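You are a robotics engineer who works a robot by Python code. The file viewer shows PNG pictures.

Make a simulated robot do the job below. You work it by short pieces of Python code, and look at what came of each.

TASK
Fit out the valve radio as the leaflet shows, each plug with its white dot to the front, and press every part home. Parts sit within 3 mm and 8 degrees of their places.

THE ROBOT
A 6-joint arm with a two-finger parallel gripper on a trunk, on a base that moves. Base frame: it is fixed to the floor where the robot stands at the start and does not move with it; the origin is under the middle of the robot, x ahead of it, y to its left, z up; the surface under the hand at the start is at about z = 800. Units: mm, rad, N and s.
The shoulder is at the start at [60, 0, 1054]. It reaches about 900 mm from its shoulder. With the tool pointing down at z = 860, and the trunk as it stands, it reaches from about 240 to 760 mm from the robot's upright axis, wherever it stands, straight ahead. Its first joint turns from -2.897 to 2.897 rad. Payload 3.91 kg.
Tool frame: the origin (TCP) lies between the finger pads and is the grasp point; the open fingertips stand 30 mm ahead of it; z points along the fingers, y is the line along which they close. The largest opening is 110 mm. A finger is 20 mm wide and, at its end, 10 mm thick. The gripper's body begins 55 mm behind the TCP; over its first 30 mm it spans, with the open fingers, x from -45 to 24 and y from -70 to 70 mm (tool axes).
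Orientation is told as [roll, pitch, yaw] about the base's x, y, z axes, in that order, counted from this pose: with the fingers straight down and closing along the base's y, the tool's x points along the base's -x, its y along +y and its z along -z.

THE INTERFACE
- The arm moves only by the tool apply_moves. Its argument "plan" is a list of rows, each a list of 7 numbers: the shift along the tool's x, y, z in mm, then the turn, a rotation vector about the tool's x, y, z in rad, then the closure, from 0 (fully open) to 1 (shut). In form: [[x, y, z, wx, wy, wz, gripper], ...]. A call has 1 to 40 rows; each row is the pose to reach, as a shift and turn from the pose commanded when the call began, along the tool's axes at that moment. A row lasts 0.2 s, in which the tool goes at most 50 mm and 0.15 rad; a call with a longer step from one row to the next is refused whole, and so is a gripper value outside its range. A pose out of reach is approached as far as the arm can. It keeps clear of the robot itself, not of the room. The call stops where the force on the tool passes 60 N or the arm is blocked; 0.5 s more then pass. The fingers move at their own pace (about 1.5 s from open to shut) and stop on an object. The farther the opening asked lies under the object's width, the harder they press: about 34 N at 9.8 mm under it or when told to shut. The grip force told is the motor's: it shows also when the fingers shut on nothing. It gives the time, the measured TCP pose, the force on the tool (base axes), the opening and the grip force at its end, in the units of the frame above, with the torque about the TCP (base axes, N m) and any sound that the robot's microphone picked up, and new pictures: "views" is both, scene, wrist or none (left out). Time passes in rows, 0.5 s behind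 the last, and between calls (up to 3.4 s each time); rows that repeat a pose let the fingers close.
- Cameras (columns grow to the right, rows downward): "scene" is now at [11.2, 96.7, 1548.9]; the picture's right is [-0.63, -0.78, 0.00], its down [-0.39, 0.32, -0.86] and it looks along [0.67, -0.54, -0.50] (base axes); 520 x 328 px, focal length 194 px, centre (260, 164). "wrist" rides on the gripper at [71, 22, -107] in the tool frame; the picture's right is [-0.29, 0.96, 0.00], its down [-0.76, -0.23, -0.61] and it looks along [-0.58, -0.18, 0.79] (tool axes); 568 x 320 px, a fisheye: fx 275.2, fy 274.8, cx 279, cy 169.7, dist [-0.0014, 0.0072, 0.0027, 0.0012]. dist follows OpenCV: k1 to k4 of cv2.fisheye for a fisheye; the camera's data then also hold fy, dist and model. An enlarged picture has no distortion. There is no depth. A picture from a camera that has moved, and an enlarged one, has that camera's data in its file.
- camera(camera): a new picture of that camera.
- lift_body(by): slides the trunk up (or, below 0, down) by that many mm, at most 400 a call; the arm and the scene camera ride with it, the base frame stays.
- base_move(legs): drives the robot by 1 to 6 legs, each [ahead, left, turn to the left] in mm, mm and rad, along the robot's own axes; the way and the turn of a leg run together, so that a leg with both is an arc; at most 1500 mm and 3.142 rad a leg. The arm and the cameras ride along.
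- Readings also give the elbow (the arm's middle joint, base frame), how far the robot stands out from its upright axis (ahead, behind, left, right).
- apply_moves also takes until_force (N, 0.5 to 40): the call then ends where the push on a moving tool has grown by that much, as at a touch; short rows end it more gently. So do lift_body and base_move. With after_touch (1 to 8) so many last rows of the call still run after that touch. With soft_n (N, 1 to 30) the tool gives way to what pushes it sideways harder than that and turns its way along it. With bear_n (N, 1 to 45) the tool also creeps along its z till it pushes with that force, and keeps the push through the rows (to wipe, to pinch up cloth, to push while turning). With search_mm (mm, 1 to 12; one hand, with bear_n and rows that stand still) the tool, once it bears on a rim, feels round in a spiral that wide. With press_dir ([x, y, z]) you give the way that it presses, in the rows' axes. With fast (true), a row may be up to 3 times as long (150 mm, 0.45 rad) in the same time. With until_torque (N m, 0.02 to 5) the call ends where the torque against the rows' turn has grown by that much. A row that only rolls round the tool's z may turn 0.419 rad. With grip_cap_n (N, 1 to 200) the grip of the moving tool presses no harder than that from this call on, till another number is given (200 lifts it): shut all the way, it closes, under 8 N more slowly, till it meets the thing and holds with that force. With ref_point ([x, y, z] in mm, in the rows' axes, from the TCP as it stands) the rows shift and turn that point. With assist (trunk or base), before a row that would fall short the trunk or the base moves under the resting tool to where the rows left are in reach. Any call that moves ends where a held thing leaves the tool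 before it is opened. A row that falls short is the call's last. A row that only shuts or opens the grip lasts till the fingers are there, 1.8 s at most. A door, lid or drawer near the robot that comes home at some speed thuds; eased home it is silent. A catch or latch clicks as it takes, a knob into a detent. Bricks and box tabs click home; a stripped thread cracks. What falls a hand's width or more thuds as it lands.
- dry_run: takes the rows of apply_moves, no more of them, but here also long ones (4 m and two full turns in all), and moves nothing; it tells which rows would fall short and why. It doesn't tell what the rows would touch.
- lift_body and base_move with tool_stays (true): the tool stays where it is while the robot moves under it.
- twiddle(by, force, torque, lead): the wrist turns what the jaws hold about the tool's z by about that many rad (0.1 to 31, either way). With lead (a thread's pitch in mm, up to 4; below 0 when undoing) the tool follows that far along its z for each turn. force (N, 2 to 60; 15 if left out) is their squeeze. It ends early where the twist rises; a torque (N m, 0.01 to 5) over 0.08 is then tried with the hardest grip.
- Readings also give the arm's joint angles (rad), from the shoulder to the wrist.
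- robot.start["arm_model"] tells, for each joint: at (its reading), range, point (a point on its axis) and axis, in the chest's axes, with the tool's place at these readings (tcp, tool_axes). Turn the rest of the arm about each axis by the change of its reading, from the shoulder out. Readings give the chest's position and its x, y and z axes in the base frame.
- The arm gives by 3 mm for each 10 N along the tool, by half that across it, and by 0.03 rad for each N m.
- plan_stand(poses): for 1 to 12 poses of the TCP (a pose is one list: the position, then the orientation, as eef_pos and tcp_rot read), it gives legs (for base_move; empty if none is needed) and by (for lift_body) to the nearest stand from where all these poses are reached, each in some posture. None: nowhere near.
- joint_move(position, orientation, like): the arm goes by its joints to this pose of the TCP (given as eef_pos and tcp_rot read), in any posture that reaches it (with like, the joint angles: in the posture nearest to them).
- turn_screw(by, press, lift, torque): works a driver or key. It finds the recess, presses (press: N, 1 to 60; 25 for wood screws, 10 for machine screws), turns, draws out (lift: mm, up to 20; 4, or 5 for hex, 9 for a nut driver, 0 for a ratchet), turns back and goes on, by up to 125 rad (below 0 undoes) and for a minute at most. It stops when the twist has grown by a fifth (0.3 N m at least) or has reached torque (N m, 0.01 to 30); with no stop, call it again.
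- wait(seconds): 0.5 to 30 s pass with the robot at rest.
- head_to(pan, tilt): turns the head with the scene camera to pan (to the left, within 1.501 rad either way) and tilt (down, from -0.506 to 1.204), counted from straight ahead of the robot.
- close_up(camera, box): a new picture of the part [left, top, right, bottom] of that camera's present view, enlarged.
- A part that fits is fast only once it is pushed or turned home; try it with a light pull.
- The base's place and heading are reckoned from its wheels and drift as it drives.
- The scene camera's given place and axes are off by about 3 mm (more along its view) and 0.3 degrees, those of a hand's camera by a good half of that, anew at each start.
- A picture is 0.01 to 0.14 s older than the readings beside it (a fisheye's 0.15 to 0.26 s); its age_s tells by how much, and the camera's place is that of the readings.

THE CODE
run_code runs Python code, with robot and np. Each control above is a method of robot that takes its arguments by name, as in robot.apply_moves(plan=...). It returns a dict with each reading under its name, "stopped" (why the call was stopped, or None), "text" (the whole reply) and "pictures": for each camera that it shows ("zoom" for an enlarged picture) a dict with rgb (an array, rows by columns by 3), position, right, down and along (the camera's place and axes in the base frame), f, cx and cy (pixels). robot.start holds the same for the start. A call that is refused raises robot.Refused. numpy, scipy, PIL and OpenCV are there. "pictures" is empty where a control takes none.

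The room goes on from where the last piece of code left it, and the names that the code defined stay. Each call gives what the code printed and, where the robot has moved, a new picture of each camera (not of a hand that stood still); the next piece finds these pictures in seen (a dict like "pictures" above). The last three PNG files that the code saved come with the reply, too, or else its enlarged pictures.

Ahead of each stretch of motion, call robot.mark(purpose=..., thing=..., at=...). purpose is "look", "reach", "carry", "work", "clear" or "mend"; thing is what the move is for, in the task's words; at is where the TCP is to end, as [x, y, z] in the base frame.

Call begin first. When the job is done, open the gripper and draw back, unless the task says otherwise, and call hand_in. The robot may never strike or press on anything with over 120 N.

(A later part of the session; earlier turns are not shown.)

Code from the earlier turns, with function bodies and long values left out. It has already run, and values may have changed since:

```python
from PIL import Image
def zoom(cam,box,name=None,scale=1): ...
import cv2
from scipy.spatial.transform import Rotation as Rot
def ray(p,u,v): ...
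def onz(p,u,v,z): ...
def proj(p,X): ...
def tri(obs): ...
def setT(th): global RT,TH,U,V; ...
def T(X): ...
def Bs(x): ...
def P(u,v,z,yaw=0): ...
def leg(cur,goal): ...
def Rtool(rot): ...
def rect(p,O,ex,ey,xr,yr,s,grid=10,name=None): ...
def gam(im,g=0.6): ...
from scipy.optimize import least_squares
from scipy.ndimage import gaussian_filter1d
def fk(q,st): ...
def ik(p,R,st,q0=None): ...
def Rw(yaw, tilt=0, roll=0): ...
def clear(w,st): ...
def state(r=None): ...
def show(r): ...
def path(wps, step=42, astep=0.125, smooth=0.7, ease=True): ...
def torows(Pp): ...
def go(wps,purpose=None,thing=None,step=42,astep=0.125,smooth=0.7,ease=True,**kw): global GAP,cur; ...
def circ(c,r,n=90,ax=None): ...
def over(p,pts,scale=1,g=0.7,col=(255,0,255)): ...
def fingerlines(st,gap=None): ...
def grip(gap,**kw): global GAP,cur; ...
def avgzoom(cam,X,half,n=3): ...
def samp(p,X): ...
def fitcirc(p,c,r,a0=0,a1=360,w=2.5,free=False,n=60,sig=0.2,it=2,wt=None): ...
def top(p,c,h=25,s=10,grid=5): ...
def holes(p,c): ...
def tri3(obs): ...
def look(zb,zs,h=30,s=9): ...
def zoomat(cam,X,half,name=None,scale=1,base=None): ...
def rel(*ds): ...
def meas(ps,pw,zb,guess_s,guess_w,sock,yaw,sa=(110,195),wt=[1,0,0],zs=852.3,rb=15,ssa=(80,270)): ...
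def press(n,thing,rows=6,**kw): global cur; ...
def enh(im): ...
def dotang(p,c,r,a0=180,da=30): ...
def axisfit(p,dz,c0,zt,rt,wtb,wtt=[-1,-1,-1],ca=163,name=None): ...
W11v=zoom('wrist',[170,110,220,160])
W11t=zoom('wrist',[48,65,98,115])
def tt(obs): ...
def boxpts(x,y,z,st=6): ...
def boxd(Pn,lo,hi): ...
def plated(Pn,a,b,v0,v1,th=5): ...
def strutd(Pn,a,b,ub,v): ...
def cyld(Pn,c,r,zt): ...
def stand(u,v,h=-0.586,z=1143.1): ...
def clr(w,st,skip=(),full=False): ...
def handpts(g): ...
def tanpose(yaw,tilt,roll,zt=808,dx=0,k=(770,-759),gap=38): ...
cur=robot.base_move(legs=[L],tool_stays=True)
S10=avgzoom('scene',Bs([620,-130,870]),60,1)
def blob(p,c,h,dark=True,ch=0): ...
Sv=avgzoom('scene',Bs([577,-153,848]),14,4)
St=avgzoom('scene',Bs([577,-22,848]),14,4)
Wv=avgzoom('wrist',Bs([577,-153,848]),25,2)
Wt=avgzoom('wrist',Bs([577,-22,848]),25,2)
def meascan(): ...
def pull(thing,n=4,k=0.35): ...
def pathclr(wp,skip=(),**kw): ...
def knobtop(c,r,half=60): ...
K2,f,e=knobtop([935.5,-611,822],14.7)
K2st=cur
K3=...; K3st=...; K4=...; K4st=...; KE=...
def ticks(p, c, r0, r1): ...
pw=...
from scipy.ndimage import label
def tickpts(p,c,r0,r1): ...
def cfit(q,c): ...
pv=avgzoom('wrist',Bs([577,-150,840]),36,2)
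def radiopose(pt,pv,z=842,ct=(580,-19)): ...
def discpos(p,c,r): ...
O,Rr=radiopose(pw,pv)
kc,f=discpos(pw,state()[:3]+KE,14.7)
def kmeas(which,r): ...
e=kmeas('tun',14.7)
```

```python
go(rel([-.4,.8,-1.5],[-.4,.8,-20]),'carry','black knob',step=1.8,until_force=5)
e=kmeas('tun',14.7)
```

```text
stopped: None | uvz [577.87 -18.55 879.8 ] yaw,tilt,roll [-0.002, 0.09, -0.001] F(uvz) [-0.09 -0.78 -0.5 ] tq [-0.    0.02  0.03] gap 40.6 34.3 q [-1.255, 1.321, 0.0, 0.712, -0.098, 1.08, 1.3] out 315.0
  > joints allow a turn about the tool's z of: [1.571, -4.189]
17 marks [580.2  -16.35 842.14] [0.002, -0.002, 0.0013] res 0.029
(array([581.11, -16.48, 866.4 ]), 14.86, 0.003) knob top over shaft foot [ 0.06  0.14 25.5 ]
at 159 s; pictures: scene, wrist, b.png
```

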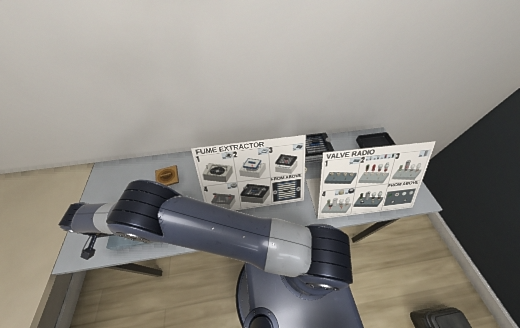

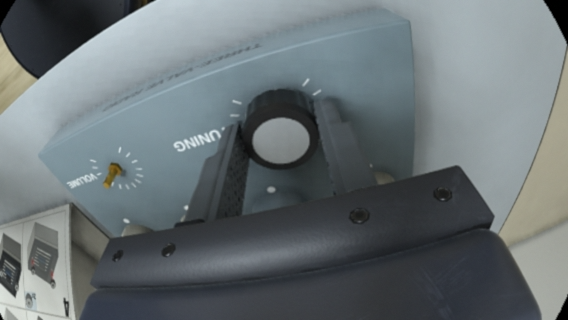

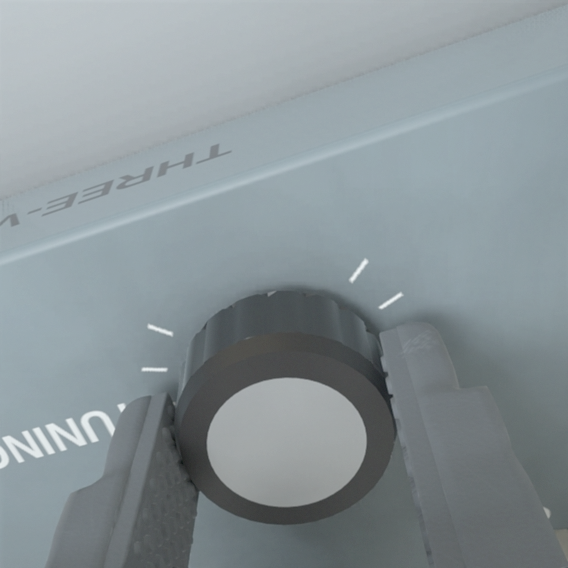

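```python
press(20,'black knob',rows=5,dz=3)
if 'snap' in cur['text']:
    pull('black knob',5,.42)
e=kmeas('tun',14.7)
```

```text
stopped: None | uvz [577.99 -17.63 878.3 ] yaw,tilt,roll [-0.002, 0.09, -0.001] F(uvz) [-3.35 -6.02 20.7 ] tq [-0.2   0.08 -0.02] gap 40.6 33.8 q [-1.255, 1.332, 0.0, 0.698, -0.098, 1.086, 1.3] out 315.0
  > mean force: [-4.62, -2.18, 14.61]
  > joints allow a turn about the tool's z of: [1.571, -4.189]
  > heard: snap
stopped: None | uvz [577.99 -17.63 878.3 ] yaw,tilt,roll [-0.002, 0.09, -0.001] F(uvz) [-3.55 -0.05 -0.4 ] tq [ 0.   -0.02  0.  ] gap 40.6 33.9 q [-1.255, 1.323, 0.0, 0.71, -0.098, 1.08, 1.3] out 315.0
  > joints allow a turn about the tool's z of: [1.571, -4.189]
rose 0.0
17 marks [580.48 -16.65 843.22] [0.0018, -0.0021, 0.0009] res 0.028
(array([581.63, -17.  , 864.9 ]), 14.94, 0.003) knob top over shaft foot [-0.15  0.03 23.54]
at 161 s; pictures: scene, wrist, b.png
```

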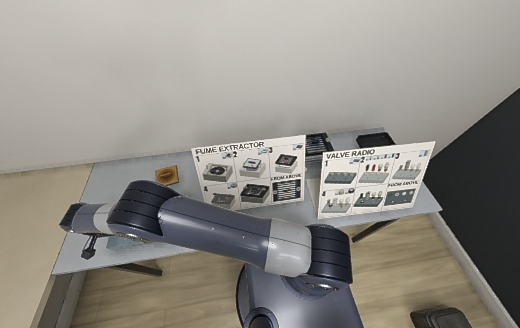

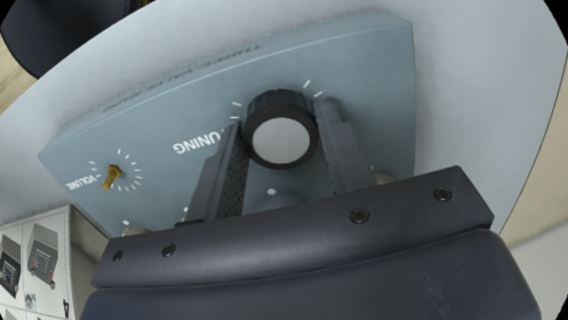

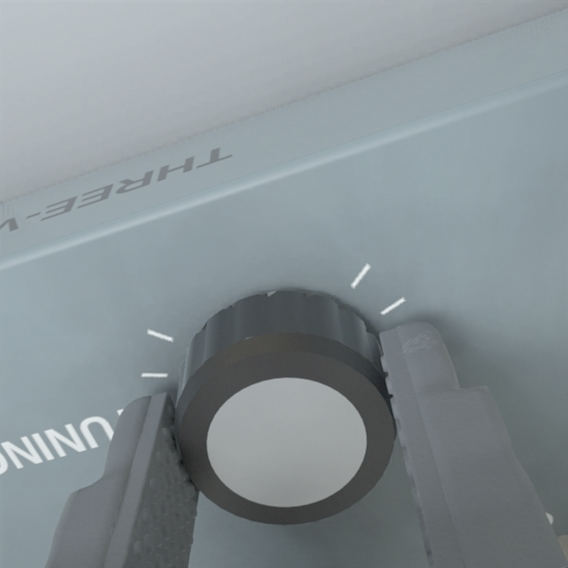

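```python
pull('black knob',5,.42)
kt=(772,-758.5)
for yaw in (75,90,105,120,135,150):
    for t in (4,6,8,10):
        print(yaw,t,clr(tanpose(np.radians(yaw),np.radians(t),0,zt=807,k=kt,gap=40),cur,full=True)[0][:3])
for yaw,t,r_ in ((175,2,-10),(175,2,-7),(170,2,-5),(160,3,-5),(150,5,-3),(140,6,-2)):
    print(yaw,t,r_,clr(tanpose(*np.radians([yaw,t,r_]),zt=807,k=kt,gap=40),cur,full=True)[0][:3])
```

```text
stopped: None | uvz [577.99 -17.63 878.3 ] yaw,tilt,roll [-0.002, 0.09, -0.001] F(uvz) [-3.31  1.77 -4.8 ] tq [ 0.05 -0.06 -0.04] gap 40.6 34.4 q [-1.255, 1.321, 0.0, 0.714, -0.096, 1.079, 1.3] out 315.0
  > joints allow a turn about the tool's z of: [1.571, -4.189]
rose 0.0
75 4 [(4.1, 'cam', 'st2'), (4.6, 'j6', 'leaf1'), (6.0, 'finger', 'extr')]
75 6 [(4.3, 'cam', 'st2'), (6.2, 'finger', 'extr'), (11.1, 'body', 'extr')]
75 8 [(4.3, 'cam', 'st2'), (6.4, 'finger', 'extr'), (9.9, 'body', 'extr')]
75 10 [(4.4, 'cam', 'st2'), (6.6, 'finger', 'extr'), (8.6, 'body', 'extr')]
90 4 [(5.4, 'j6', 'leaf1'), (7.0, 'finger', 'extr'), (9.9, 'fore', 'leaf1')]
90 6 [(7.0, 'finger', 'extr'), (11.1, 'body', 'extr'), (12.5, 'j6', 'leaf1')]
90 8 [(7.0, 'finger', 'extr'), (9.9, 'body', 'extr'), (20.2, 'j6', 'leaf1')]
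90 10 [(7.0, 'finger', 'extr'), (8.6, 'body', 'extr'), (20.9, 'fore', 'leaf2')]
105 4 [(4.5, 'finger', 'extr'), (4.9, 'j6', 'leaf1'), (8.7, 'fore', 'leaf1')]
105 6 [(3.9, 'finger', 'extr'), (11.1, 'body', 'extr'), (12.0, 'j6', 'leaf1')]
105 8 [(3.2, 'finger', 'extr'), (9.9, 'body', 'extr'), (18.9, 'body', 'nut')]
105 10 [(2.7, 'finger', 'extr'), (8.6, 'body', 'extr'), (18.1, 'body', 'nut')]
120 4 [(3.7, 'j6', 'leaf1'), (6.5, 'fore', 'leaf1'), (6.7, 'finger', 'extr')]
120 6 [(4.4, 'finger', 'extr'), (10.7, 'j6', 'leaf1'), (11.1, 'body', 'extr')]
120 8 [(2.4, 'finger', 'extr'), (9.9, 'body', 'extr'), (17.9, 'fore', 'leaf1')]
120 10 [(1.1, 'finger', 'extr'), (8.6, 'body', 'extr'), (18.7, 'body', 'nut')]
135 4 [(1.8, 'j6', 'leaf1'), (3.6, 'fore', 'leaf1'), (12.4, 'body', 'extr')]
135 6 [(7.9, 'fore', 'leaf1'), (8.8, 'j6', 'leaf1'), (11.1, 'body', 'extr')]
135 8 [(9.9, 'body', 'extr'), (10.8, 'finger', 'extr'), (12.5, 'fore', 'leaf1')]
135 10 [(8.5, 'finger', 'extr'), (8.6, 'body', 'extr'), (17.1, 'fore', 'leaf1')]
150 4 [(0.1, 'j6', 'leaf1'), (0.2, 'fore', 'leaf1'), (14.4, 'body', 'extr')]
150 6 [(3.0, 'fore', 'leaf1'), (5.7, 'j6', 'leaf1'), (12.2, 'body', 'extr')]
150 8 [(6.3, 'fore', 'leaf1'), (10.3, 'body', 'extr'), (13.3, 'j6', 'leaf1')]
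150 10 [(8.7, 'body', 'extr'), (9.9, 'fore', 'leaf1'), (15.4, 'finger', 'extr')]
175 2 -10 [(21.1, 'body', 'extr'), (23.9, 'fore', 'leaf2'), (28.9, 'j6', 'leaf1')]
175 2 -7 [(17.2, 'j6', 'leaf1'), (20.7, 'fore', 'leaf1'), (21.3, 'body', 'extr')]
170 2 -5 [(10.1, 'j6', 'leaf1'), (13.9, 'fore', 'leaf1'), (21.0, 'body', 'extr')]
160 3 -5 [(11.8, 'j6', 'leaf1'), (15.6, 'fore', 'leaf1'), (18.7, 'body', 'extr')]
150 5 -3 [(10.2, 'j6', 'leaf1'), (12.0, 'fore', 'leaf1'), (14.4, 'body', 'extr')]
140 6 -2 [(11.9, 'j6', 'leaf1'), (12.2, 'body', 'extr'), (12.7, 'fore', 'leaf1')]
at 162 s; pictures: scene, wrist
```

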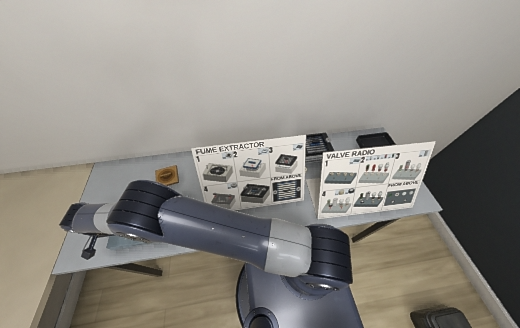

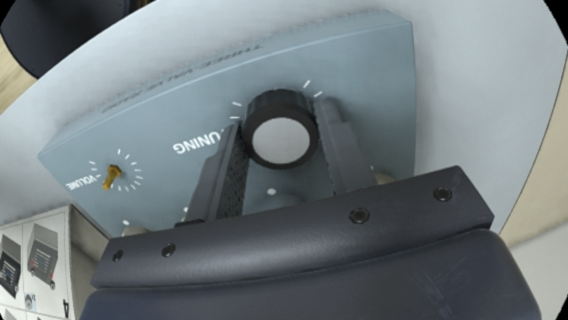

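```python
s=state()
robot.mark(purpose='clear',thing='black knob',at=[float(x) for x in Bs([s[0]-4,s[1],935])])
grip(54)
go(rel([-4,0,57]),step=30)
ty=np.radians(7.5);gp=tanpose(np.pi/2,ty,0,zt=806,k=kt,gap=40);print(np.round(gp,2))
wp=[[565,-110,1030,0.25,.1,0,48],[610,-480,1135,1.1,ty,0,42],[705,-740,1150,1.571,ty,0,41],[775,-805,1130,1.571,ty,0,41],[775,-800,1010,1.571,ty,0,41],[771,-780,925,1.571,ty,0,41]]
c,ok=pathclr(wp)
print([clr([771,-780+(gp[1]+780)*a,925+(gp[2]-925)*a,1.571,ty,0,41],cur) for a in np.linspace(0,1,6)])
if ok and c>15:
    go(wp,'reach','tan knob')
    K1=avgzoom('wrist',Bs([*kt,812]),40,2);K1st=cur
    f=fitcirc(K1,[*kt,822],10.5,0,360,w=4,wt=[0,0,-1],free=True,it=4);print(f,f[0]-state()[:3])
    K1w=zoom('wrist',[100,0,460,240]);Image.fromarray(gam(K1w['rgb'])).resize((1136,1136),Image.BICUBIC).save('b.png')
    Image.fromarray(over(K1,[circ(Bs(f[0]),f[1],40),circ(Bs([*f[0][:2],802]),15,40)],1)).save('a.png')
    Sk2=zoom('scene',[260,60,380,200],'c.png',2.5)
```

```text
stopped: None | uvz [578.18 -17.75 878.7 ] yaw,tilt,roll [-0.002, 0.09, -0.001] F(uvz) [-0.5  -0.69  0.4 ] tq [-0.04 -0.01  0.01] gap 54.9 0.2 q [-1.255, 1.323, 0.0, 0.71, -0.098, 1.08, 1.3] out 315.0
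  > mean force: [-0.09, 0.25, -0.52]
  > joints allow a turn about the tool's z of: [1.571, -4.189]
stopped: None | uvz [574.24 -18.3  938.8 ] yaw,tilt,roll [-0.002, 0.09, -0.001] F(uvz) [0.53 0.11 0.1 ] tq [-0.03  0.01  0.  ] gap 54.9 0.0 q [-1.26, 1.215, 0.0, 0.738, -0.094, 1.159, 1.297] out 311.0
  > joints allow a turn about the tool's z of: [1.571, -4.189]
[ 772.   -761.63  835.79    1.57    0.13    0.     40.  ]
28 rows; min clearance (20.3, 'finger', 'extr') [ 771.   -780.    925.      1.57] [55.9, 57.8, 67.1, 74.0, 70.9, 81.8, 101.6, 121.8, 127.9, 128.5, 129.3, 129.7, 127.7, 119.4, 108.5, 97.5, 87.1, 77.6, 58.8, 44.6, 47.3, 53.5, 53.5, 38.2, 28.0, 26.5, 25.4, 20.3] every row is in reach
[(20.3, 'finger', 'extr'), (12.5, 'finger', 'extr'), (9.6, 'finger', 'extr'), (7.5, 'finger', 'extr'), (7.5, 'finger', 'extr'), (7.5, 'finger', 'extr')]
stopped: None | uvz [ 775.68 -777.57  922.  ] yaw,tilt,roll [1.577, 0.135, -0.002] F(uvz) [0.03 0.86 1.1 ] tq [0.   0.   0.02] gap 41.8 0.0 q [0.422, 0.866, 0.0, 1.574, 0.18, 0.763, -2.135] out 532.0
  > joints allow a turn about the tool's z of: [5.061, -0.873]
(array([ 771.85, -757.71,  822.  ]), 12.81, 0.004) [  -3.83   19.86 -100.  ]
at 170 s; pictures: scene, wrist, b.png, a.png, c.png
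```

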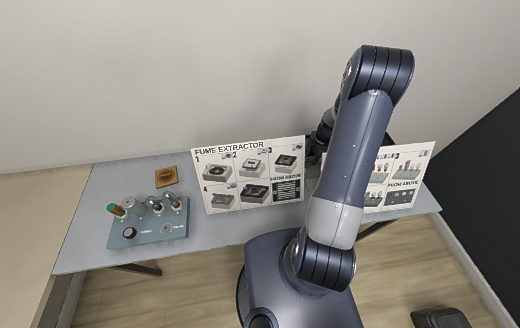

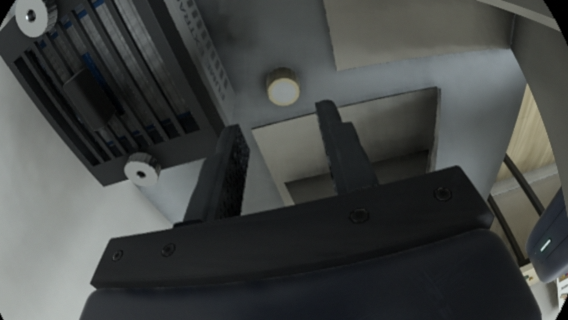

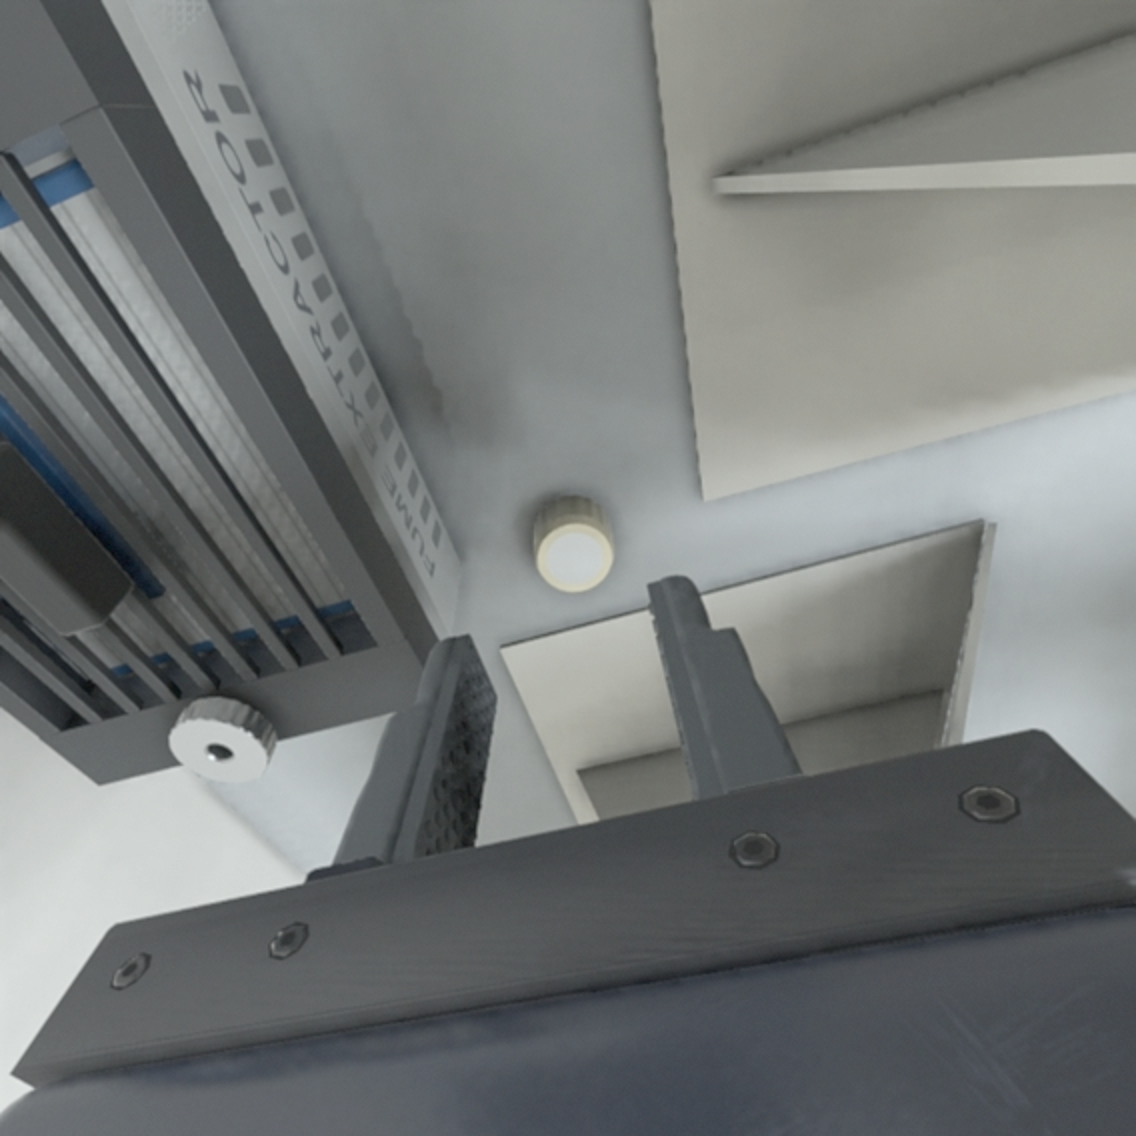

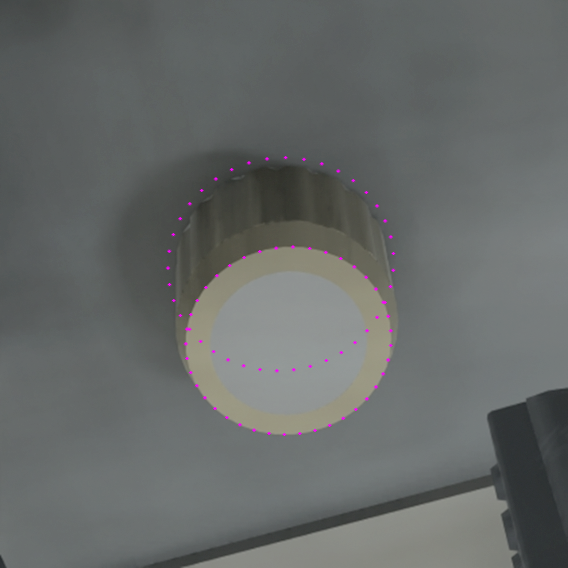

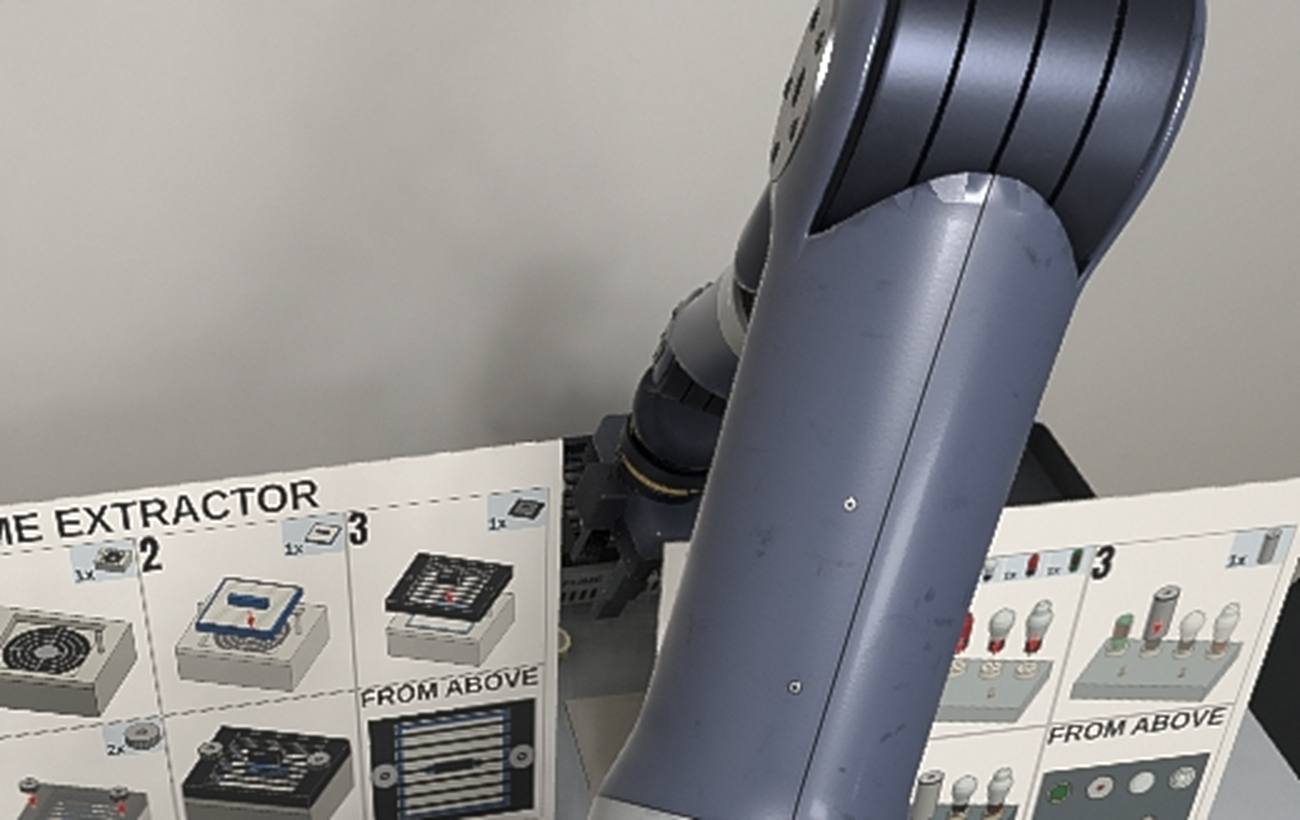

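```python
print('extr bottom',T(onz(K1w,461/2,562/2,801)),T(onz(K1w,212/2,0,801)),'top',T(onz(K1w,105/2,108/2,879)),T(onz(K1w,425/2,663/2,879)),T(onz(K1w,102/2,785/2,879)),'strut',T(onz(K1w,716/2,185/2,803)))
def knobtop(c,r,half=60):
    p=avgzoom('wrist',Bs(np.array(c)-[0,0,10]),half,2);f=fitcirc(p,c,r,0,360,w=2.6,wt=[1,0,-1],free=True,it=4);e=f[0]-state()[:3];print(f,e);return p,f,e
go(rel([-3.6,4,-15,-.005,-.003,.002,-3],[-3.6,16.6,-86,-.005,-.003,.002,-3]),'reach','tan knob',step=5,until_force=6)
K2,f,e=knobtop([771.8,-757.7,822],9.8);K2st=cur;ims=[K2]
if not cur['stopped'] and f[2]<0.1 and abs(e[0])<3 and abs(e[1]-3)<3 and np.linalg.norm(cur['ft_force'])<3:
    grip(0,grip_cap_n=34)
    K3,f,e=knobtop(f[0],9.8);K3st=cur;ims.append(K3)
    if cur['finger_gap']>20:
        go(rel([0,-18,88]),'carry','tan knob',step=22)
        K4,f,e=knobtop(state()[:3]+e,9.8);K4st=cur;ims.append(K4);KE=e
Image.fromarray(np.hstack([gam(p['rgb']) for p in ims])).save('a.png')
```

```text
extr bottom [ 815.6  -758.11  801.  ] [ 814.37 -902.33  801.  ] top [ 814.89 -884.4   879.  ] [ 814.5  -770.74  879.  ] [ 935.58 -757.27  879.  ] strut [ 709.77 -839.29  803.  ]
stopped: None | uvz [ 770.37 -762.16  835.9 ] yaw,tilt,roll [1.566, 0.134, 0.0] F(uvz) [-0.14 -0.33 -0.4 ] tq [ 0.01 -0.01  0.  ] gap 38.8 0.0 q [0.393, 1.059, 0.0, 1.569, 0.232, 0.576, -2.159] out 529.0
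  > joints allow a turn about the tool's z of: [5.061, -0.873]
(array([ 773.05, -758.48,  822.  ]), 9.77, 0.001) [  2.69   3.69 -13.9 ]
stopped: None | uvz [ 770.2  -761.91  836.2 ] yaw,tilt,roll [1.566, 0.134, 0.0] F(uvz) [ 0.08  0.05 -0.1 ] tq [-0.04  0.01 -0.02] gap 26.5 34.2 q [0.391, 1.058, 0.0, 1.569, 0.23, 0.578, -2.157] out 529.0
  > mean force: [-0.19, 0.28, 0.02]
  > joints allow a turn about the tool's z of: [5.061, -0.873]
(array([ 772.82, -758.5 ,  822.  ]), 9.91, 0.411) [  2.62   3.42 -14.2 ]
stopped: None | uvz [ 769.5  -780.54  924.8 ] yaw,tilt,roll [1.566, 0.136, 0.0] F(uvz) [-0.16  0.25 -0.1 ] tq [-0.02  0.01  0.02] gap 26.5 33.9 q [0.428, 0.855, 0.0, 1.587, 0.178, 0.764, -2.129] out 528.0
  > joints allow a turn about the tool's z of: [5.061, -0.873]
(array([ 772.03, -777.68,  910.6 ]), 10.05, 0.369) [  2.53   2.87 -14.2 ]
at 177 s; pictures: scene, wrist, a.png
```

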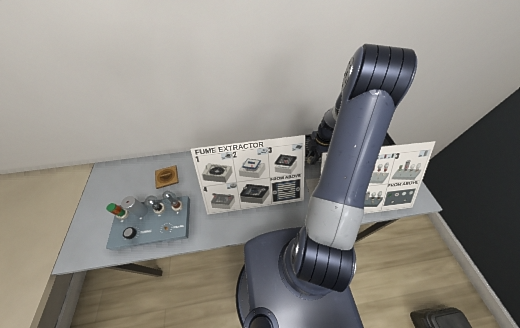

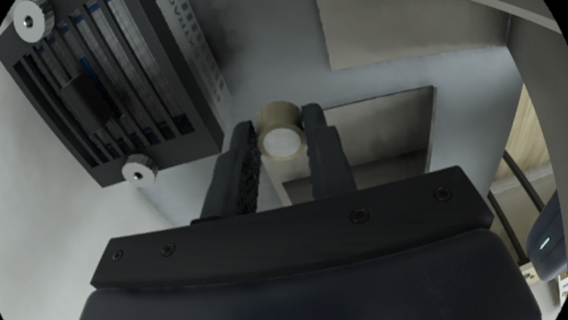

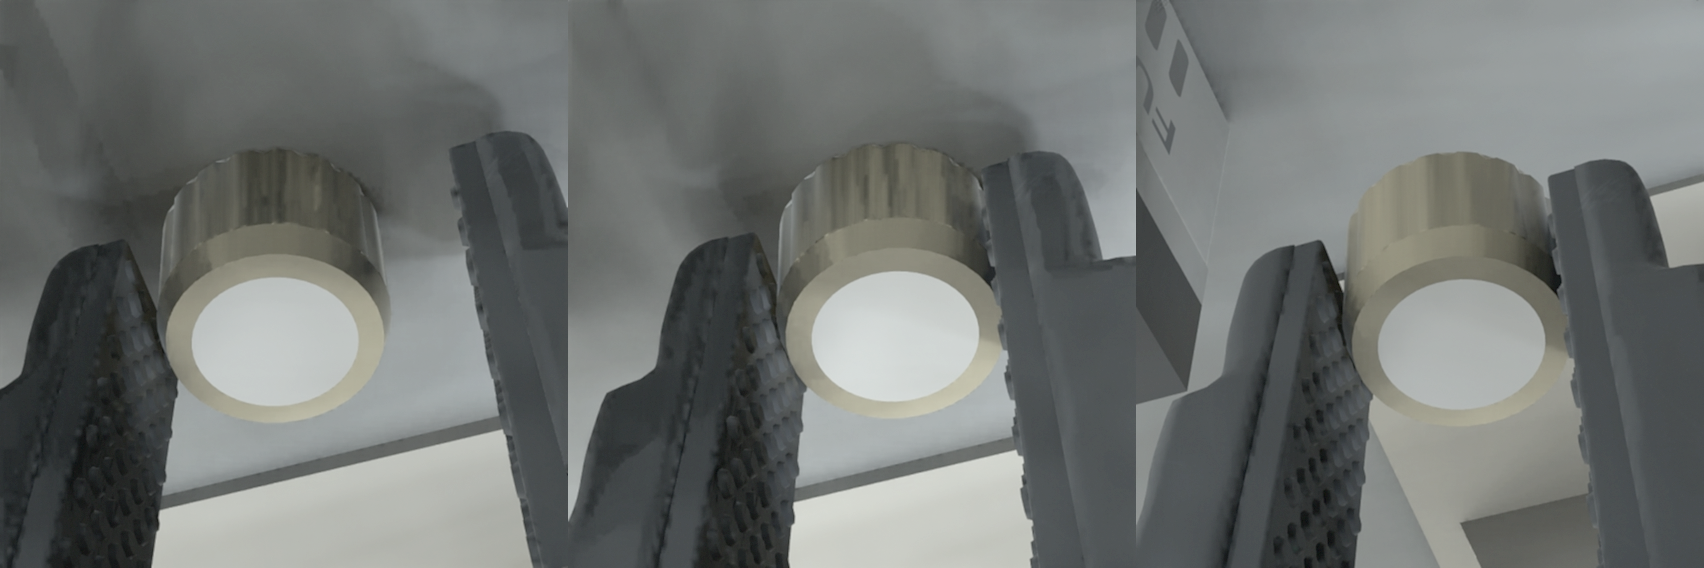

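```python
def discpos(p,c,r,wt=[1,0,-1],w=2.6):
    f=fitcirc(p,c,r,0,360,w=w,wt=wt,free=True,it=4);o=T(p['position']);return o+(f[0]-o)*r/f[1],f
def discnormal(p,c,r):
    a=np.radians(np.arange(0,360,3));e=np.stack([np.cos(a),np.sin(a),0*a],1);rs=np.arange(r-1,r+1,0.01)
    I=samp(p,Bs(c+rs[None,:,None]*e[:,None]));g=gaussian_filter1d(I,20,axis=1,order=1,mode='nearest')@np.array([0,0,-1.]);Q=c+rs[g.argmax(1)][:,None]*e;o=T(p['position'])
    def f(x):
        n=np.array([x[3],x[4],1]);X=o+(Q-o)*(((x[:3]-o)@n)/((Q-o)@n))[:,None];return np.linalg.norm(X-x[:3],axis=1)-9.8
    s=least_squares(f,[*c,0,0]);return s.x.round(3).tolist()
for p,st,g in ((K2,K2st,[2.7,3.7,-14]),(K3,K3st,[-2.7,4.5,-14]),(K4,K4st,[-2.7,4.5,-14])):
    c,f=discpos(p,state(st)[:3]+g,9.8);b=fitcirc(p,c-[0,0,20],14,253-60,253+60,w=1.5,wt=[-1,0,1]);print(c-state(st)[:3],f[1:],'bottom',b[0]-c,b[2],discnormal(p,f[0],f[1])[3:])
KE=c-state()[:3]
Image.fromarray(over(K4,[circ(Bs(c),9.8,40),circ(Bs(c-[0,0,20]),14,40),circ(Bs(c-[0,0,4]),14,40)],1.5)).save('a.png')
```

```text
[  2.76   3.95 -14.23] (9.78, 0.001) bottom [ -0.57   0.42 -20.  ] 0.241 [0.0, 0.001]
[ -1.86   3.69 -14.11] (9.79, 0.002) bottom [ -0.22   0.14 -20.  ] 0.212 [0.001, 0.001]
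[ -1.56   4.77 -14.23] (9.78, 0.003) bottom [  0.02   0.1  -20.  ] 0.041 [0.003, -0.001]
at 177 s; pictures: a.png
```

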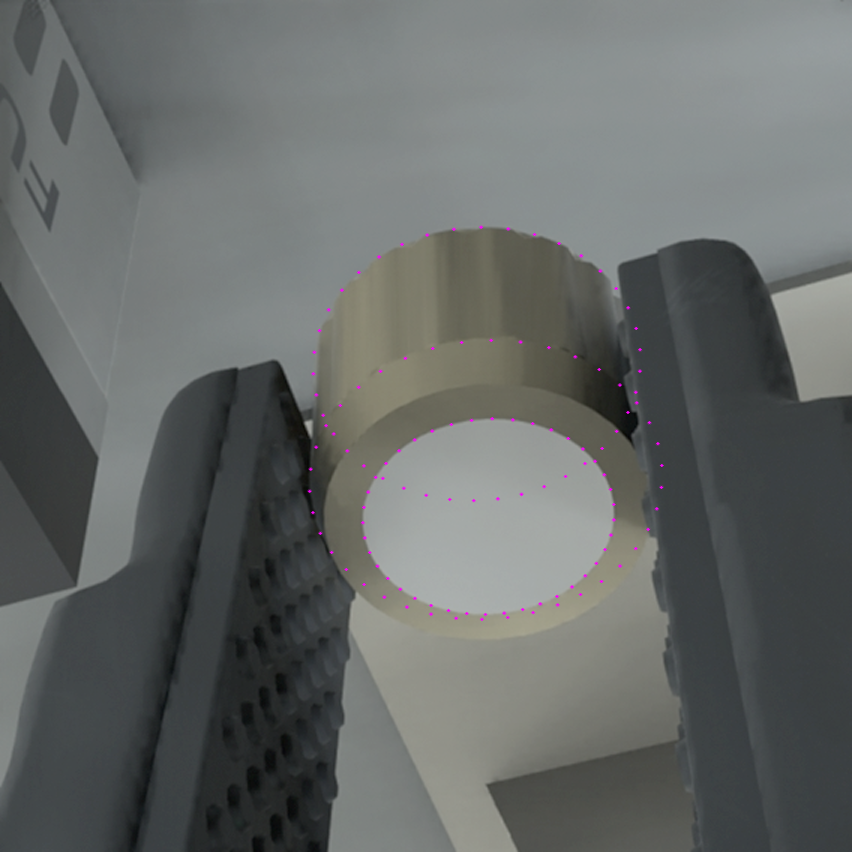

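```python
ty=0.135
wp=[[775,-800,1010,1.571,ty,0,27],[775,-803,1135,1.571,ty,0,27],[700,-740,1155,1.571,ty,0,27],[600,-480,1120,1.05,ty,0,27],[568,-175,1000,0.1,ty,0,27],[575,-149,950,0,ty,0,27],[577,-148.6,902,0,ty,0,27]]
GAP=27;c,ok=pathclr(wp);GAP=0
KE=np.array([4.5,1.6,-14.2])
if ok and c>15:
    go([w[:6]+[0] for w in wp],'carry','tan knob')
    zoomat('scene',Bs([577,-152,860]),22,'a.png',2)
    e=kmeas('vol',9.8)
```

```text
26 rows; min clearance (26.8, 'body', 'leaf2') [ 773.24 -793.87  986.1     1.57] [27.9, 26.8, 30.4, 51.1, 62.3, 59.2, 51.2, 52.0, 69.9, 91.7, 101.5, 111.4, 121.5, 130.8, 135.1, 133.3, 130.1, 127.1, 122.7, 93.5, 74.2, 64.8, 55.1, 50.4, 36.4, 33.8] every row is in reach
stopped: None | uvz [ 573.75 -148.21  899.4 ] yaw,tilt,roll [0.001, 0.131, -0.005] F(uvz) [ 0.72 -0.37 -0.1 ] tq [-0.03  0.01  0.01] gap 26.5 33.8 q [-1.197, 1.009, 0.0, 1.353, -0.185, 0.744, 1.328] out 310.0
  > joints allow a turn about the tool's z of: [1.571, -4.363]
13 marks [580.58 -17.49 841.77] [0.0037, -0.0003, 0.0017] res 0.029
(array([ 578.92, -148.  ,  885.2 ]), 9.63, 0.038) knob top over shaft foot [-0.32 -0.72 41.98]
at 183 s; pictures: scene, wrist, a.png, b.png
```

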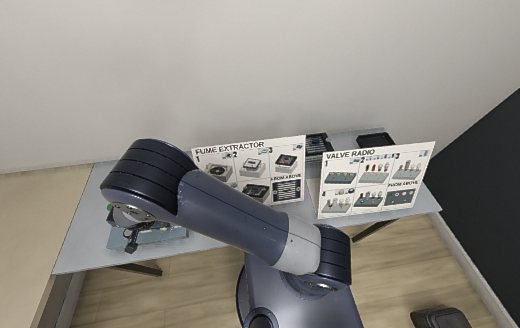

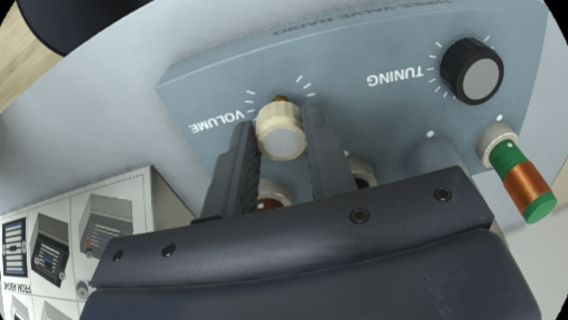

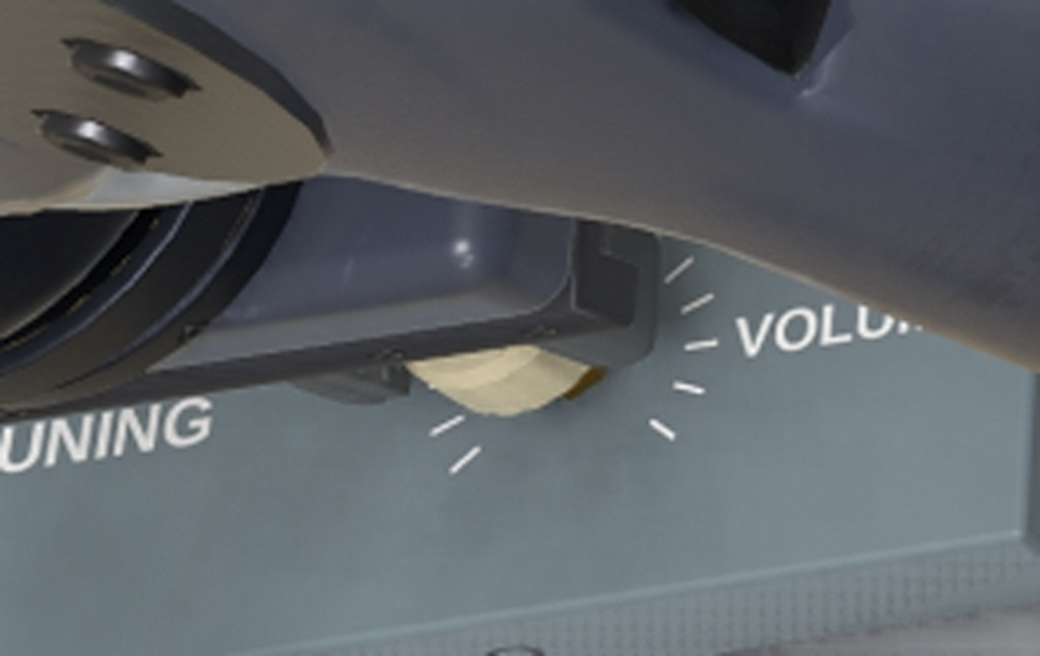

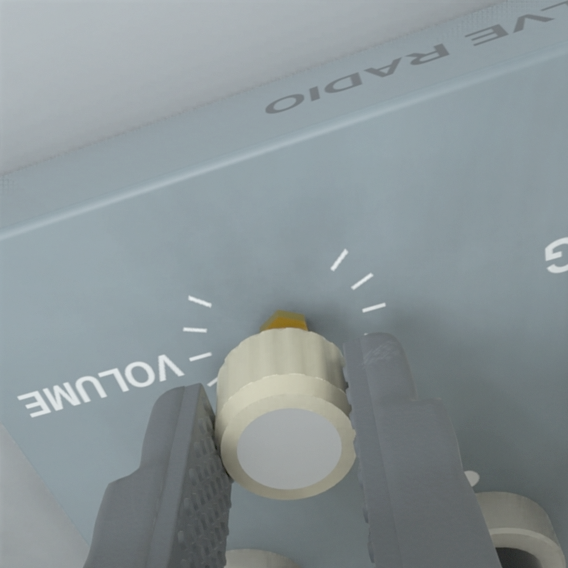

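```python
def camR(p): return np.stack([p['right'],p['down'],p['along']],1)
c4,_=discpos(K4,state(K4st)[:3]+[-1.6,4.5,-14],9.8);KC=camR(K4).T@(Bs(c4)-K4['position'])
def kmeas2():
    pw=zoom('wrist',[225,55,340,175]);pt=avgzoom('wrist',Bs([580,-19,843]),48,2);O,Rr=radiopose(pt,pw,ct=(580.5,-17.5));O=O+Rr.apply([0,-130,0])
    kc=T(pw['position']+camR(pw)@KC);e=Rr.inv().apply(kc-O);chk=fitcirc(pw,kc,9.8,0,360,w=1.5,wt=[1,0,-1],free=True)
    print('knob top over shaft foot',e,'slip',chk[0]-kc,chk[1:]);Image.fromarray(over(pw,[circ(Bs(kc),9.8,40),circ(Bs(kc-[0,0,20]),14,40)],1)).save('b.png');return e
e=kmeas2()
if np.hypot(*e[:2])<2.6:
    go(rel([-e[0]*.9,-e[1]*.9,-.5],[-e[0]*.9,-e[1]*.9,-(e[2]-24.5)]),'carry','tan knob',step=1.8,smooth=.3,until_force=5)
    e=kmeas2()
```

```text
13 marks [580.57 -17.5  841.78] [0.0036, -0.0003, 0.0016] res 0.031
knob top over shaft foot [-0.66 -0.63 42.3 ] slip [ 0.07 -0.03  0.  ] (9.77, 0.005)
stopped: None | uvz [ 576.66 -148.09  881.1 ] yaw,tilt,roll [0.003, 0.134, -0.004] F(uvz) [1.32 2.54 0.1 ] tq [0.08 0.02 0.  ] gap 26.5 33.7 q [-1.196, 1.047, 0.0, 1.344, -0.192, 0.712, 1.335] out 310.0
  > joints allow a turn about the tool's z of: [1.571, -4.363]
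11 marks [579.88 -17.38 842.22] [0.0027, -0.0013, 0.0023] res 0.024
knob top over shaft foot [ 0.14 -0.12 24.36] slip [ 0.09 -0.02  0.  ] (9.77, 0.007)
at 186 s; pictures: scene, wrist, b.png
```

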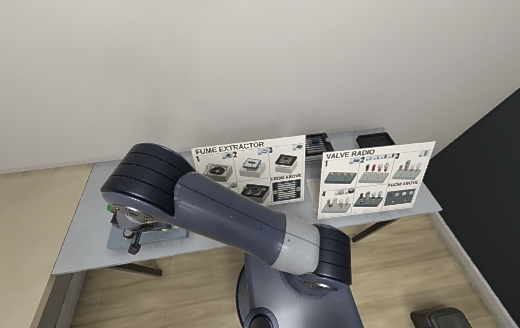

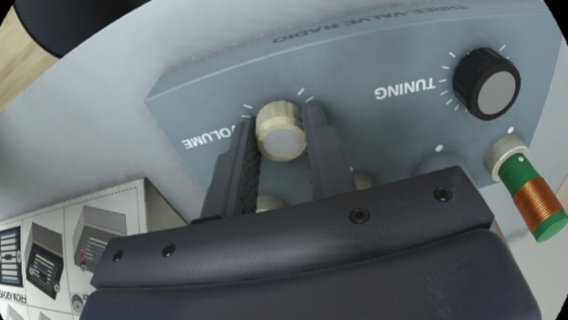

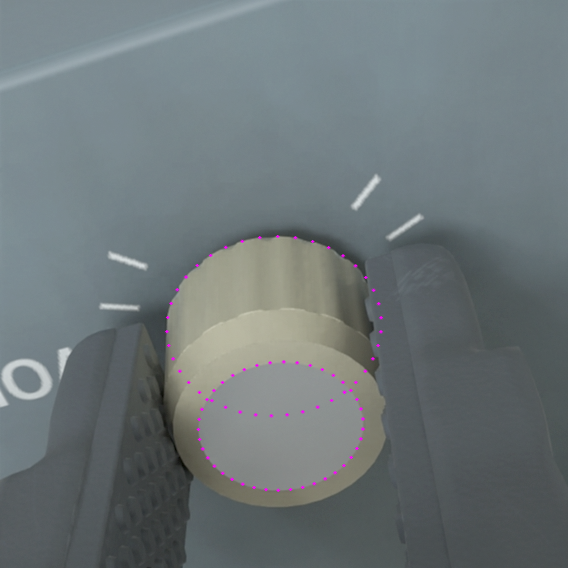

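```python
press(20,'tan knob',rows=5,dz=1.5)
if 'snap' in cur['text']:
    pull('tan knob',5,.44)
e=kmeas2()
```

```text
stopped: None | uvz [ 575.94 -148.45  879.3 ] yaw,tilt,roll [0.005, 0.137, -0.001] F(uvz) [-3.17 -0.64 20.8 ] tq [-0.03 -0.07  0.03] gap 26.5 34.4 q [-1.196, 1.052, 0.0, 1.339, -0.194, 0.71, 1.337] out 310.0
  > mean force: [-1.62, 1.24, 15.81]
  > joints allow a turn about the tool's z of: [1.571, -4.363]
  > heard: snap
stopped: None | uvz [ 575.2  -147.14  883.3 ] yaw,tilt,roll [0.005, 0.137, 0.001] F(uvz) [-0.36  3.83 -0.9 ] tq [ 0.12 -0.02  0.04] gap 26.5 34.1 q [-1.196, 1.04, 0.0, 1.351, -0.194, 0.707, 1.335] out 310.0
  > joints allow a turn about the tool's z of: [1.571, -4.363]
  > heard: pop
rose 4.0
11 marks [579.38 -18.02 845.59] [0.0017, -0.0019, 0.003] res 0.028
knob top over shaft foot [-0.01 -0.15 23.11] slip [ 0.18 -0.05  0.  ] (9.79, 0.004)
at 189 s; pictures: scene, wrist, b.png
```

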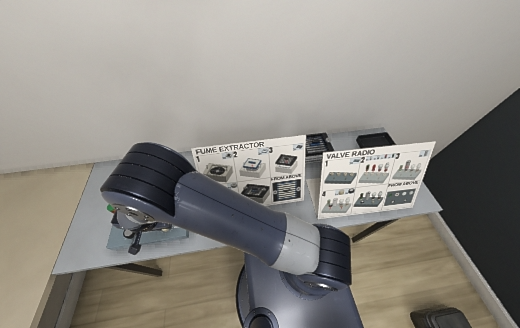

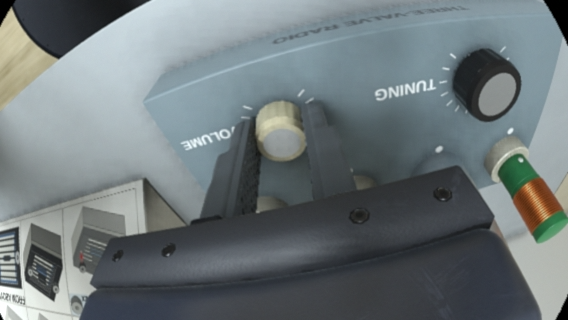

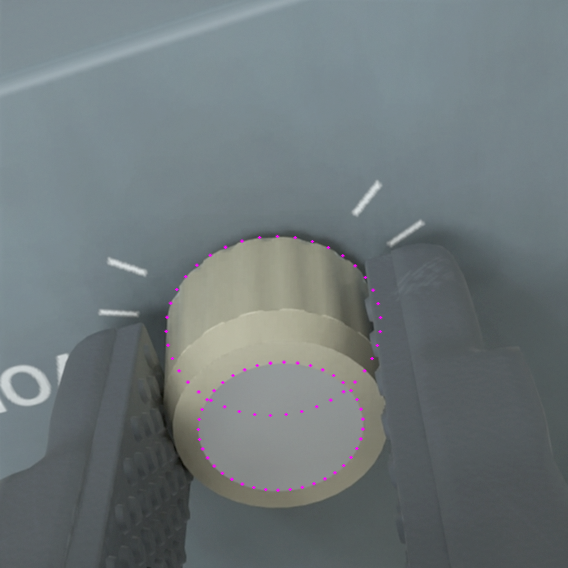

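```python
go(rel([0,0.5,16.5]),'mend','tan knob',step=6)
e=kmeas2()
if np.hypot(*e[:2])<2.6:
    go(rel([-e[0]*.9,-e[1]*.9,-.5],[-e[0]*.9,-e[1]*.9,881.5-state()[2]]),'mend','tan knob',step=1.8,smooth=.3,until_force=5)
    e=kmeas2()
    if np.hypot(*e[:2])<0.8 and e[2]<28:
        press(20,'tan knob',rows=5,dz=2)
```

```text
stopped: None | uvz [ 576.13 -149.64  899.2 ] yaw,tilt,roll [0.005, 0.136, -0.006] F(uvz) [ 0.28 -0.06 -0.2 ] tq [-0.01 -0.01  0.01] gap 26.5 33.9 q [-1.196, 1.007, 0.0, 1.354, -0.19, 0.742, 1.328] out 310.0
  > joints allow a turn about the tool's z of: [1.571, -4.189]
14 marks [579.26 -18.78 843.64] [0.0026, 0.0001, 0.0013] res 0.034
knob top over shaft foot [ 0.49 -0.79 41.56] slip [ 0.18 -0.09  0.  ] (9.8, 0.005)
stopped: None | uvz [ 576.23 -147.06  881.8 ] yaw,tilt,roll [0.005, 0.136, -0.004] F(uvz) [-0.22 -0.39 -0.4 ] tq [-0.01  0.02 -0.03] gap 26.5 34.4 q [-1.197, 1.045, 0.0, 1.344, -0.195, 0.714, 1.337] out 310.0
  > joints allow a turn about the tool's z of: [1.571, -4.363]
11 marks [579.62 -17.46 843.09] [0.0029, -0.0011, 0.0029] res 0.024
knob top over shaft foot [ 0.08  0.23 26.04] slip [ 0.19 -0.07  0.  ] (9.79, 0.003)
stopped: None | uvz [ 575.42 -147.47  878.1 ] yaw,tilt,roll [0.006, 0.142, -0.004] F(uvz) [-0.84 -4.74 17.7 ] tq [-0.09 -0.08  0.06] gap 26.5 34.0 q [-1.199, 1.054, 0.0, 1.339, -0.202, 0.71, 1.344] out 310.0
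  > mean force: [-2.28, -2.55, 15.87]
  > joints allow a turn about the tool's z of: [1.571, -4.363]
  > heard: snap
at 194 s; pictures: scene, wrist, b.png
```

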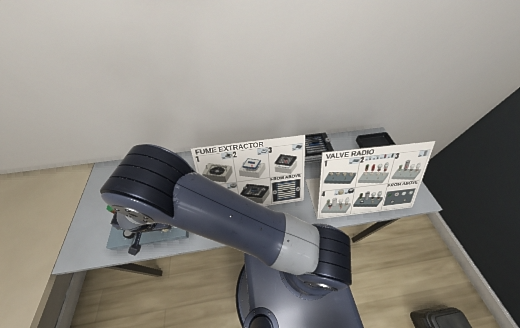

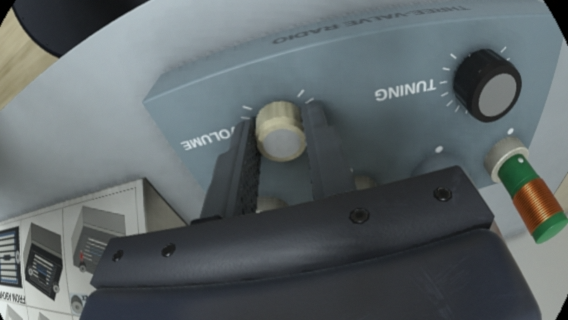

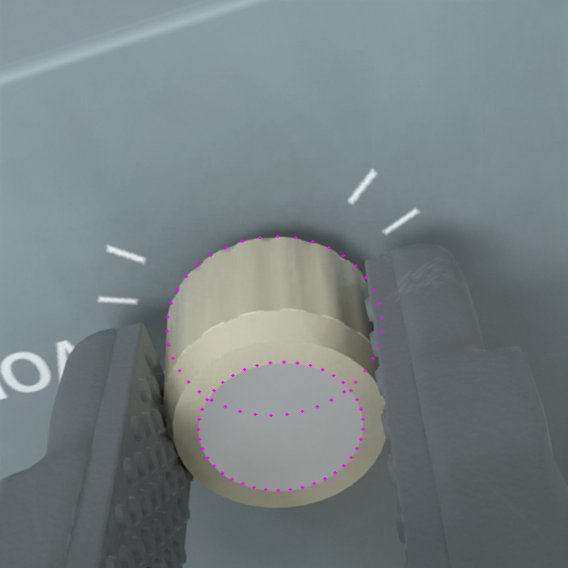

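```python
zs_=state()[2]
pull('tan knob',0,.33)
for i in range(3):
    Fz=cur['ft_force'][2]
    if Fz<-2.8 or 'pop' in cur['text'] or state()[2]-zs_>0.8: break
    pull('tan knob',4,.3)
print('total rise',state()[2]-zs_)
```

```text
stopped: None | uvz [ 575.51 -147.42  878.1 ] yaw,tilt,roll [0.006, 0.14, -0.005] F(uvz) [-0.58 -3.49  3.7 ] tq [ 0.04 -0.13  0.08] gap 26.5 33.8 q [-1.199, 1.051, 0.0, 1.342, -0.201, 0.71, 1.342] out 310.0
  > joints allow a turn about the tool's z of: [1.571, -4.363]
rose 0.0
stopped: None | uvz [ 575.42 -147.47  878.1 ] yaw,tilt,roll [0.005, 0.138, -0.007] F(uvz) [-0.64 -0.66 -1.3 ] tq [ 0.05 -0.08  0.04] gap 26.5 33.8 q [-1.197, 1.049, 0.0, 1.344, -0.201, 0.709, 1.34] out 310.0
  > joints allow a turn about the tool's z of: [1.571, -4.363]
rose 0.0
stopped: None | uvz [ 575.42 -147.47  878.1 ] yaw,tilt,roll [0.005, 0.138, -0.005] F(uvz) [-1.66  0.35 -4.6 ] tq [ 0.04 -0.02  0.07] gap 26.5 34.5 q [-1.197, 1.049, 0.0, 1.346, -0.199, 0.707, 1.34] out 310.0
  > joints allow a turn about the tool's z of: [1.571, -4.363]
rose 0.0
total rise 0.0
at 196 s; pictures: scene, wrist
```

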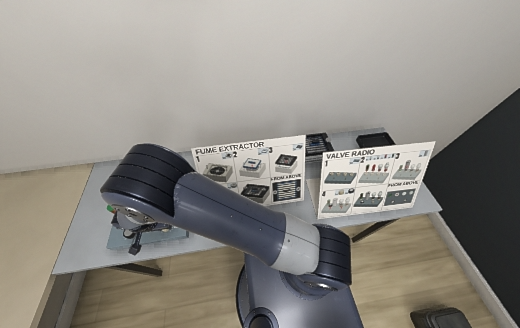

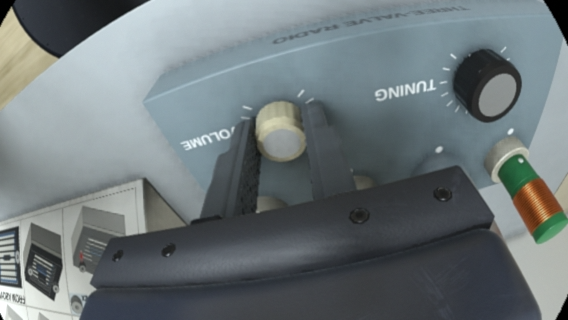

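```python
s=state()
robot.mark(purpose='clear',thing='tan knob',at=[float(x) for x in Bs([540,-130,1100])])
grip(44)
wp=[[s[0]-6,s[1],940,0,.13,0,48],[540,-130,1100,0,0,0,110]]
c,ok=pathclr(wp,step=32)
if ok and c>15:
    go(wp,step=32)
    Fv=zoomat('wrist',Bs([625,-85,860]),120);Image.fromarray(Fv['rgb']).rotate(180).resize((1136,1136),Image.BICUBIC).save('a.png')
    ims=[zoomat('wrist',Bs([662,v,875]),30)['rgb'][::-1,::-1] for v in (28,-44,-116,-188)]
    Image.fromarray(np.vstack([np.hstack(ims[:2]),np.hstack(ims[2:])])).save('b.png')
    pt=avgzoom('wrist',Bs([580,-18,845]),28,2);pv=avgzoom('wrist',Bs([580,-148,845]),28,2);O,Rr=radiopose(pt,pv,ct=(580,-17.5))
    for p,dv,r_,wt in ((pt,0,14.7,[-1,-1,-1]),(pv,-130,9.8,[1,0,-1])):
        c0=O+Rr.apply([0,dv,23]);f=fitcirc(p,c0,r_,0,360,w=2,wt=wt,free=True,it=3);print('knob off',f[0]-c0,f[1:])
```

```text
stopped: None | uvz [ 575.7  -147.53  878.6 ] yaw,tilt,roll [0.005, 0.138, -0.007] F(uvz) [ 0.84  0.55 -0.1 ] tq [-0.01 -0.01  0.  ] gap 43.8 0.0 q [-1.197, 1.049, 0.0, 1.344, -0.199, 0.71, 1.339] out 310.0
  > mean force: [-0.2, 0.31, -0.16]
  > joints allow a turn about the tool's z of: [1.571, -4.363]
9 rows; min clearance (32.2, 'bump', 'rnd') [ 574.16 -147.5   893.54    0.  ] [32.2, 44.0, 60.9, 67.9, 81.8, 96.7, 117.4, 134.0, 141.4] every row is in reach
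stopped: None | uvz [ 539.58 -130.54 1103.  ] yaw,tilt,roll [-0.003, -0.001, 0.004] F(uvz) [ 0.8  -0.31 -0.8 ] tq [-0.04 -0.01  0.02] gap 110.1 0.0 q [-1.22, 0.696, 0.0, 1.192, 0.003, 1.248, 1.22] out 296.0
  > joints allow a turn about the tool's z of: [1.745, -4.189]
18 marks [579.27 -17.75 844.36] [-0.0008, -0.0015, 0.0007] res 0.032
knob off [ 0.13 -0.    0.  ] (14.73, 0.001)
knob off [ 0.11 -0.11  0.  ] (9.77, 0.001)
at 199 s; pictures: scene, wrist, a.png, b.png
```

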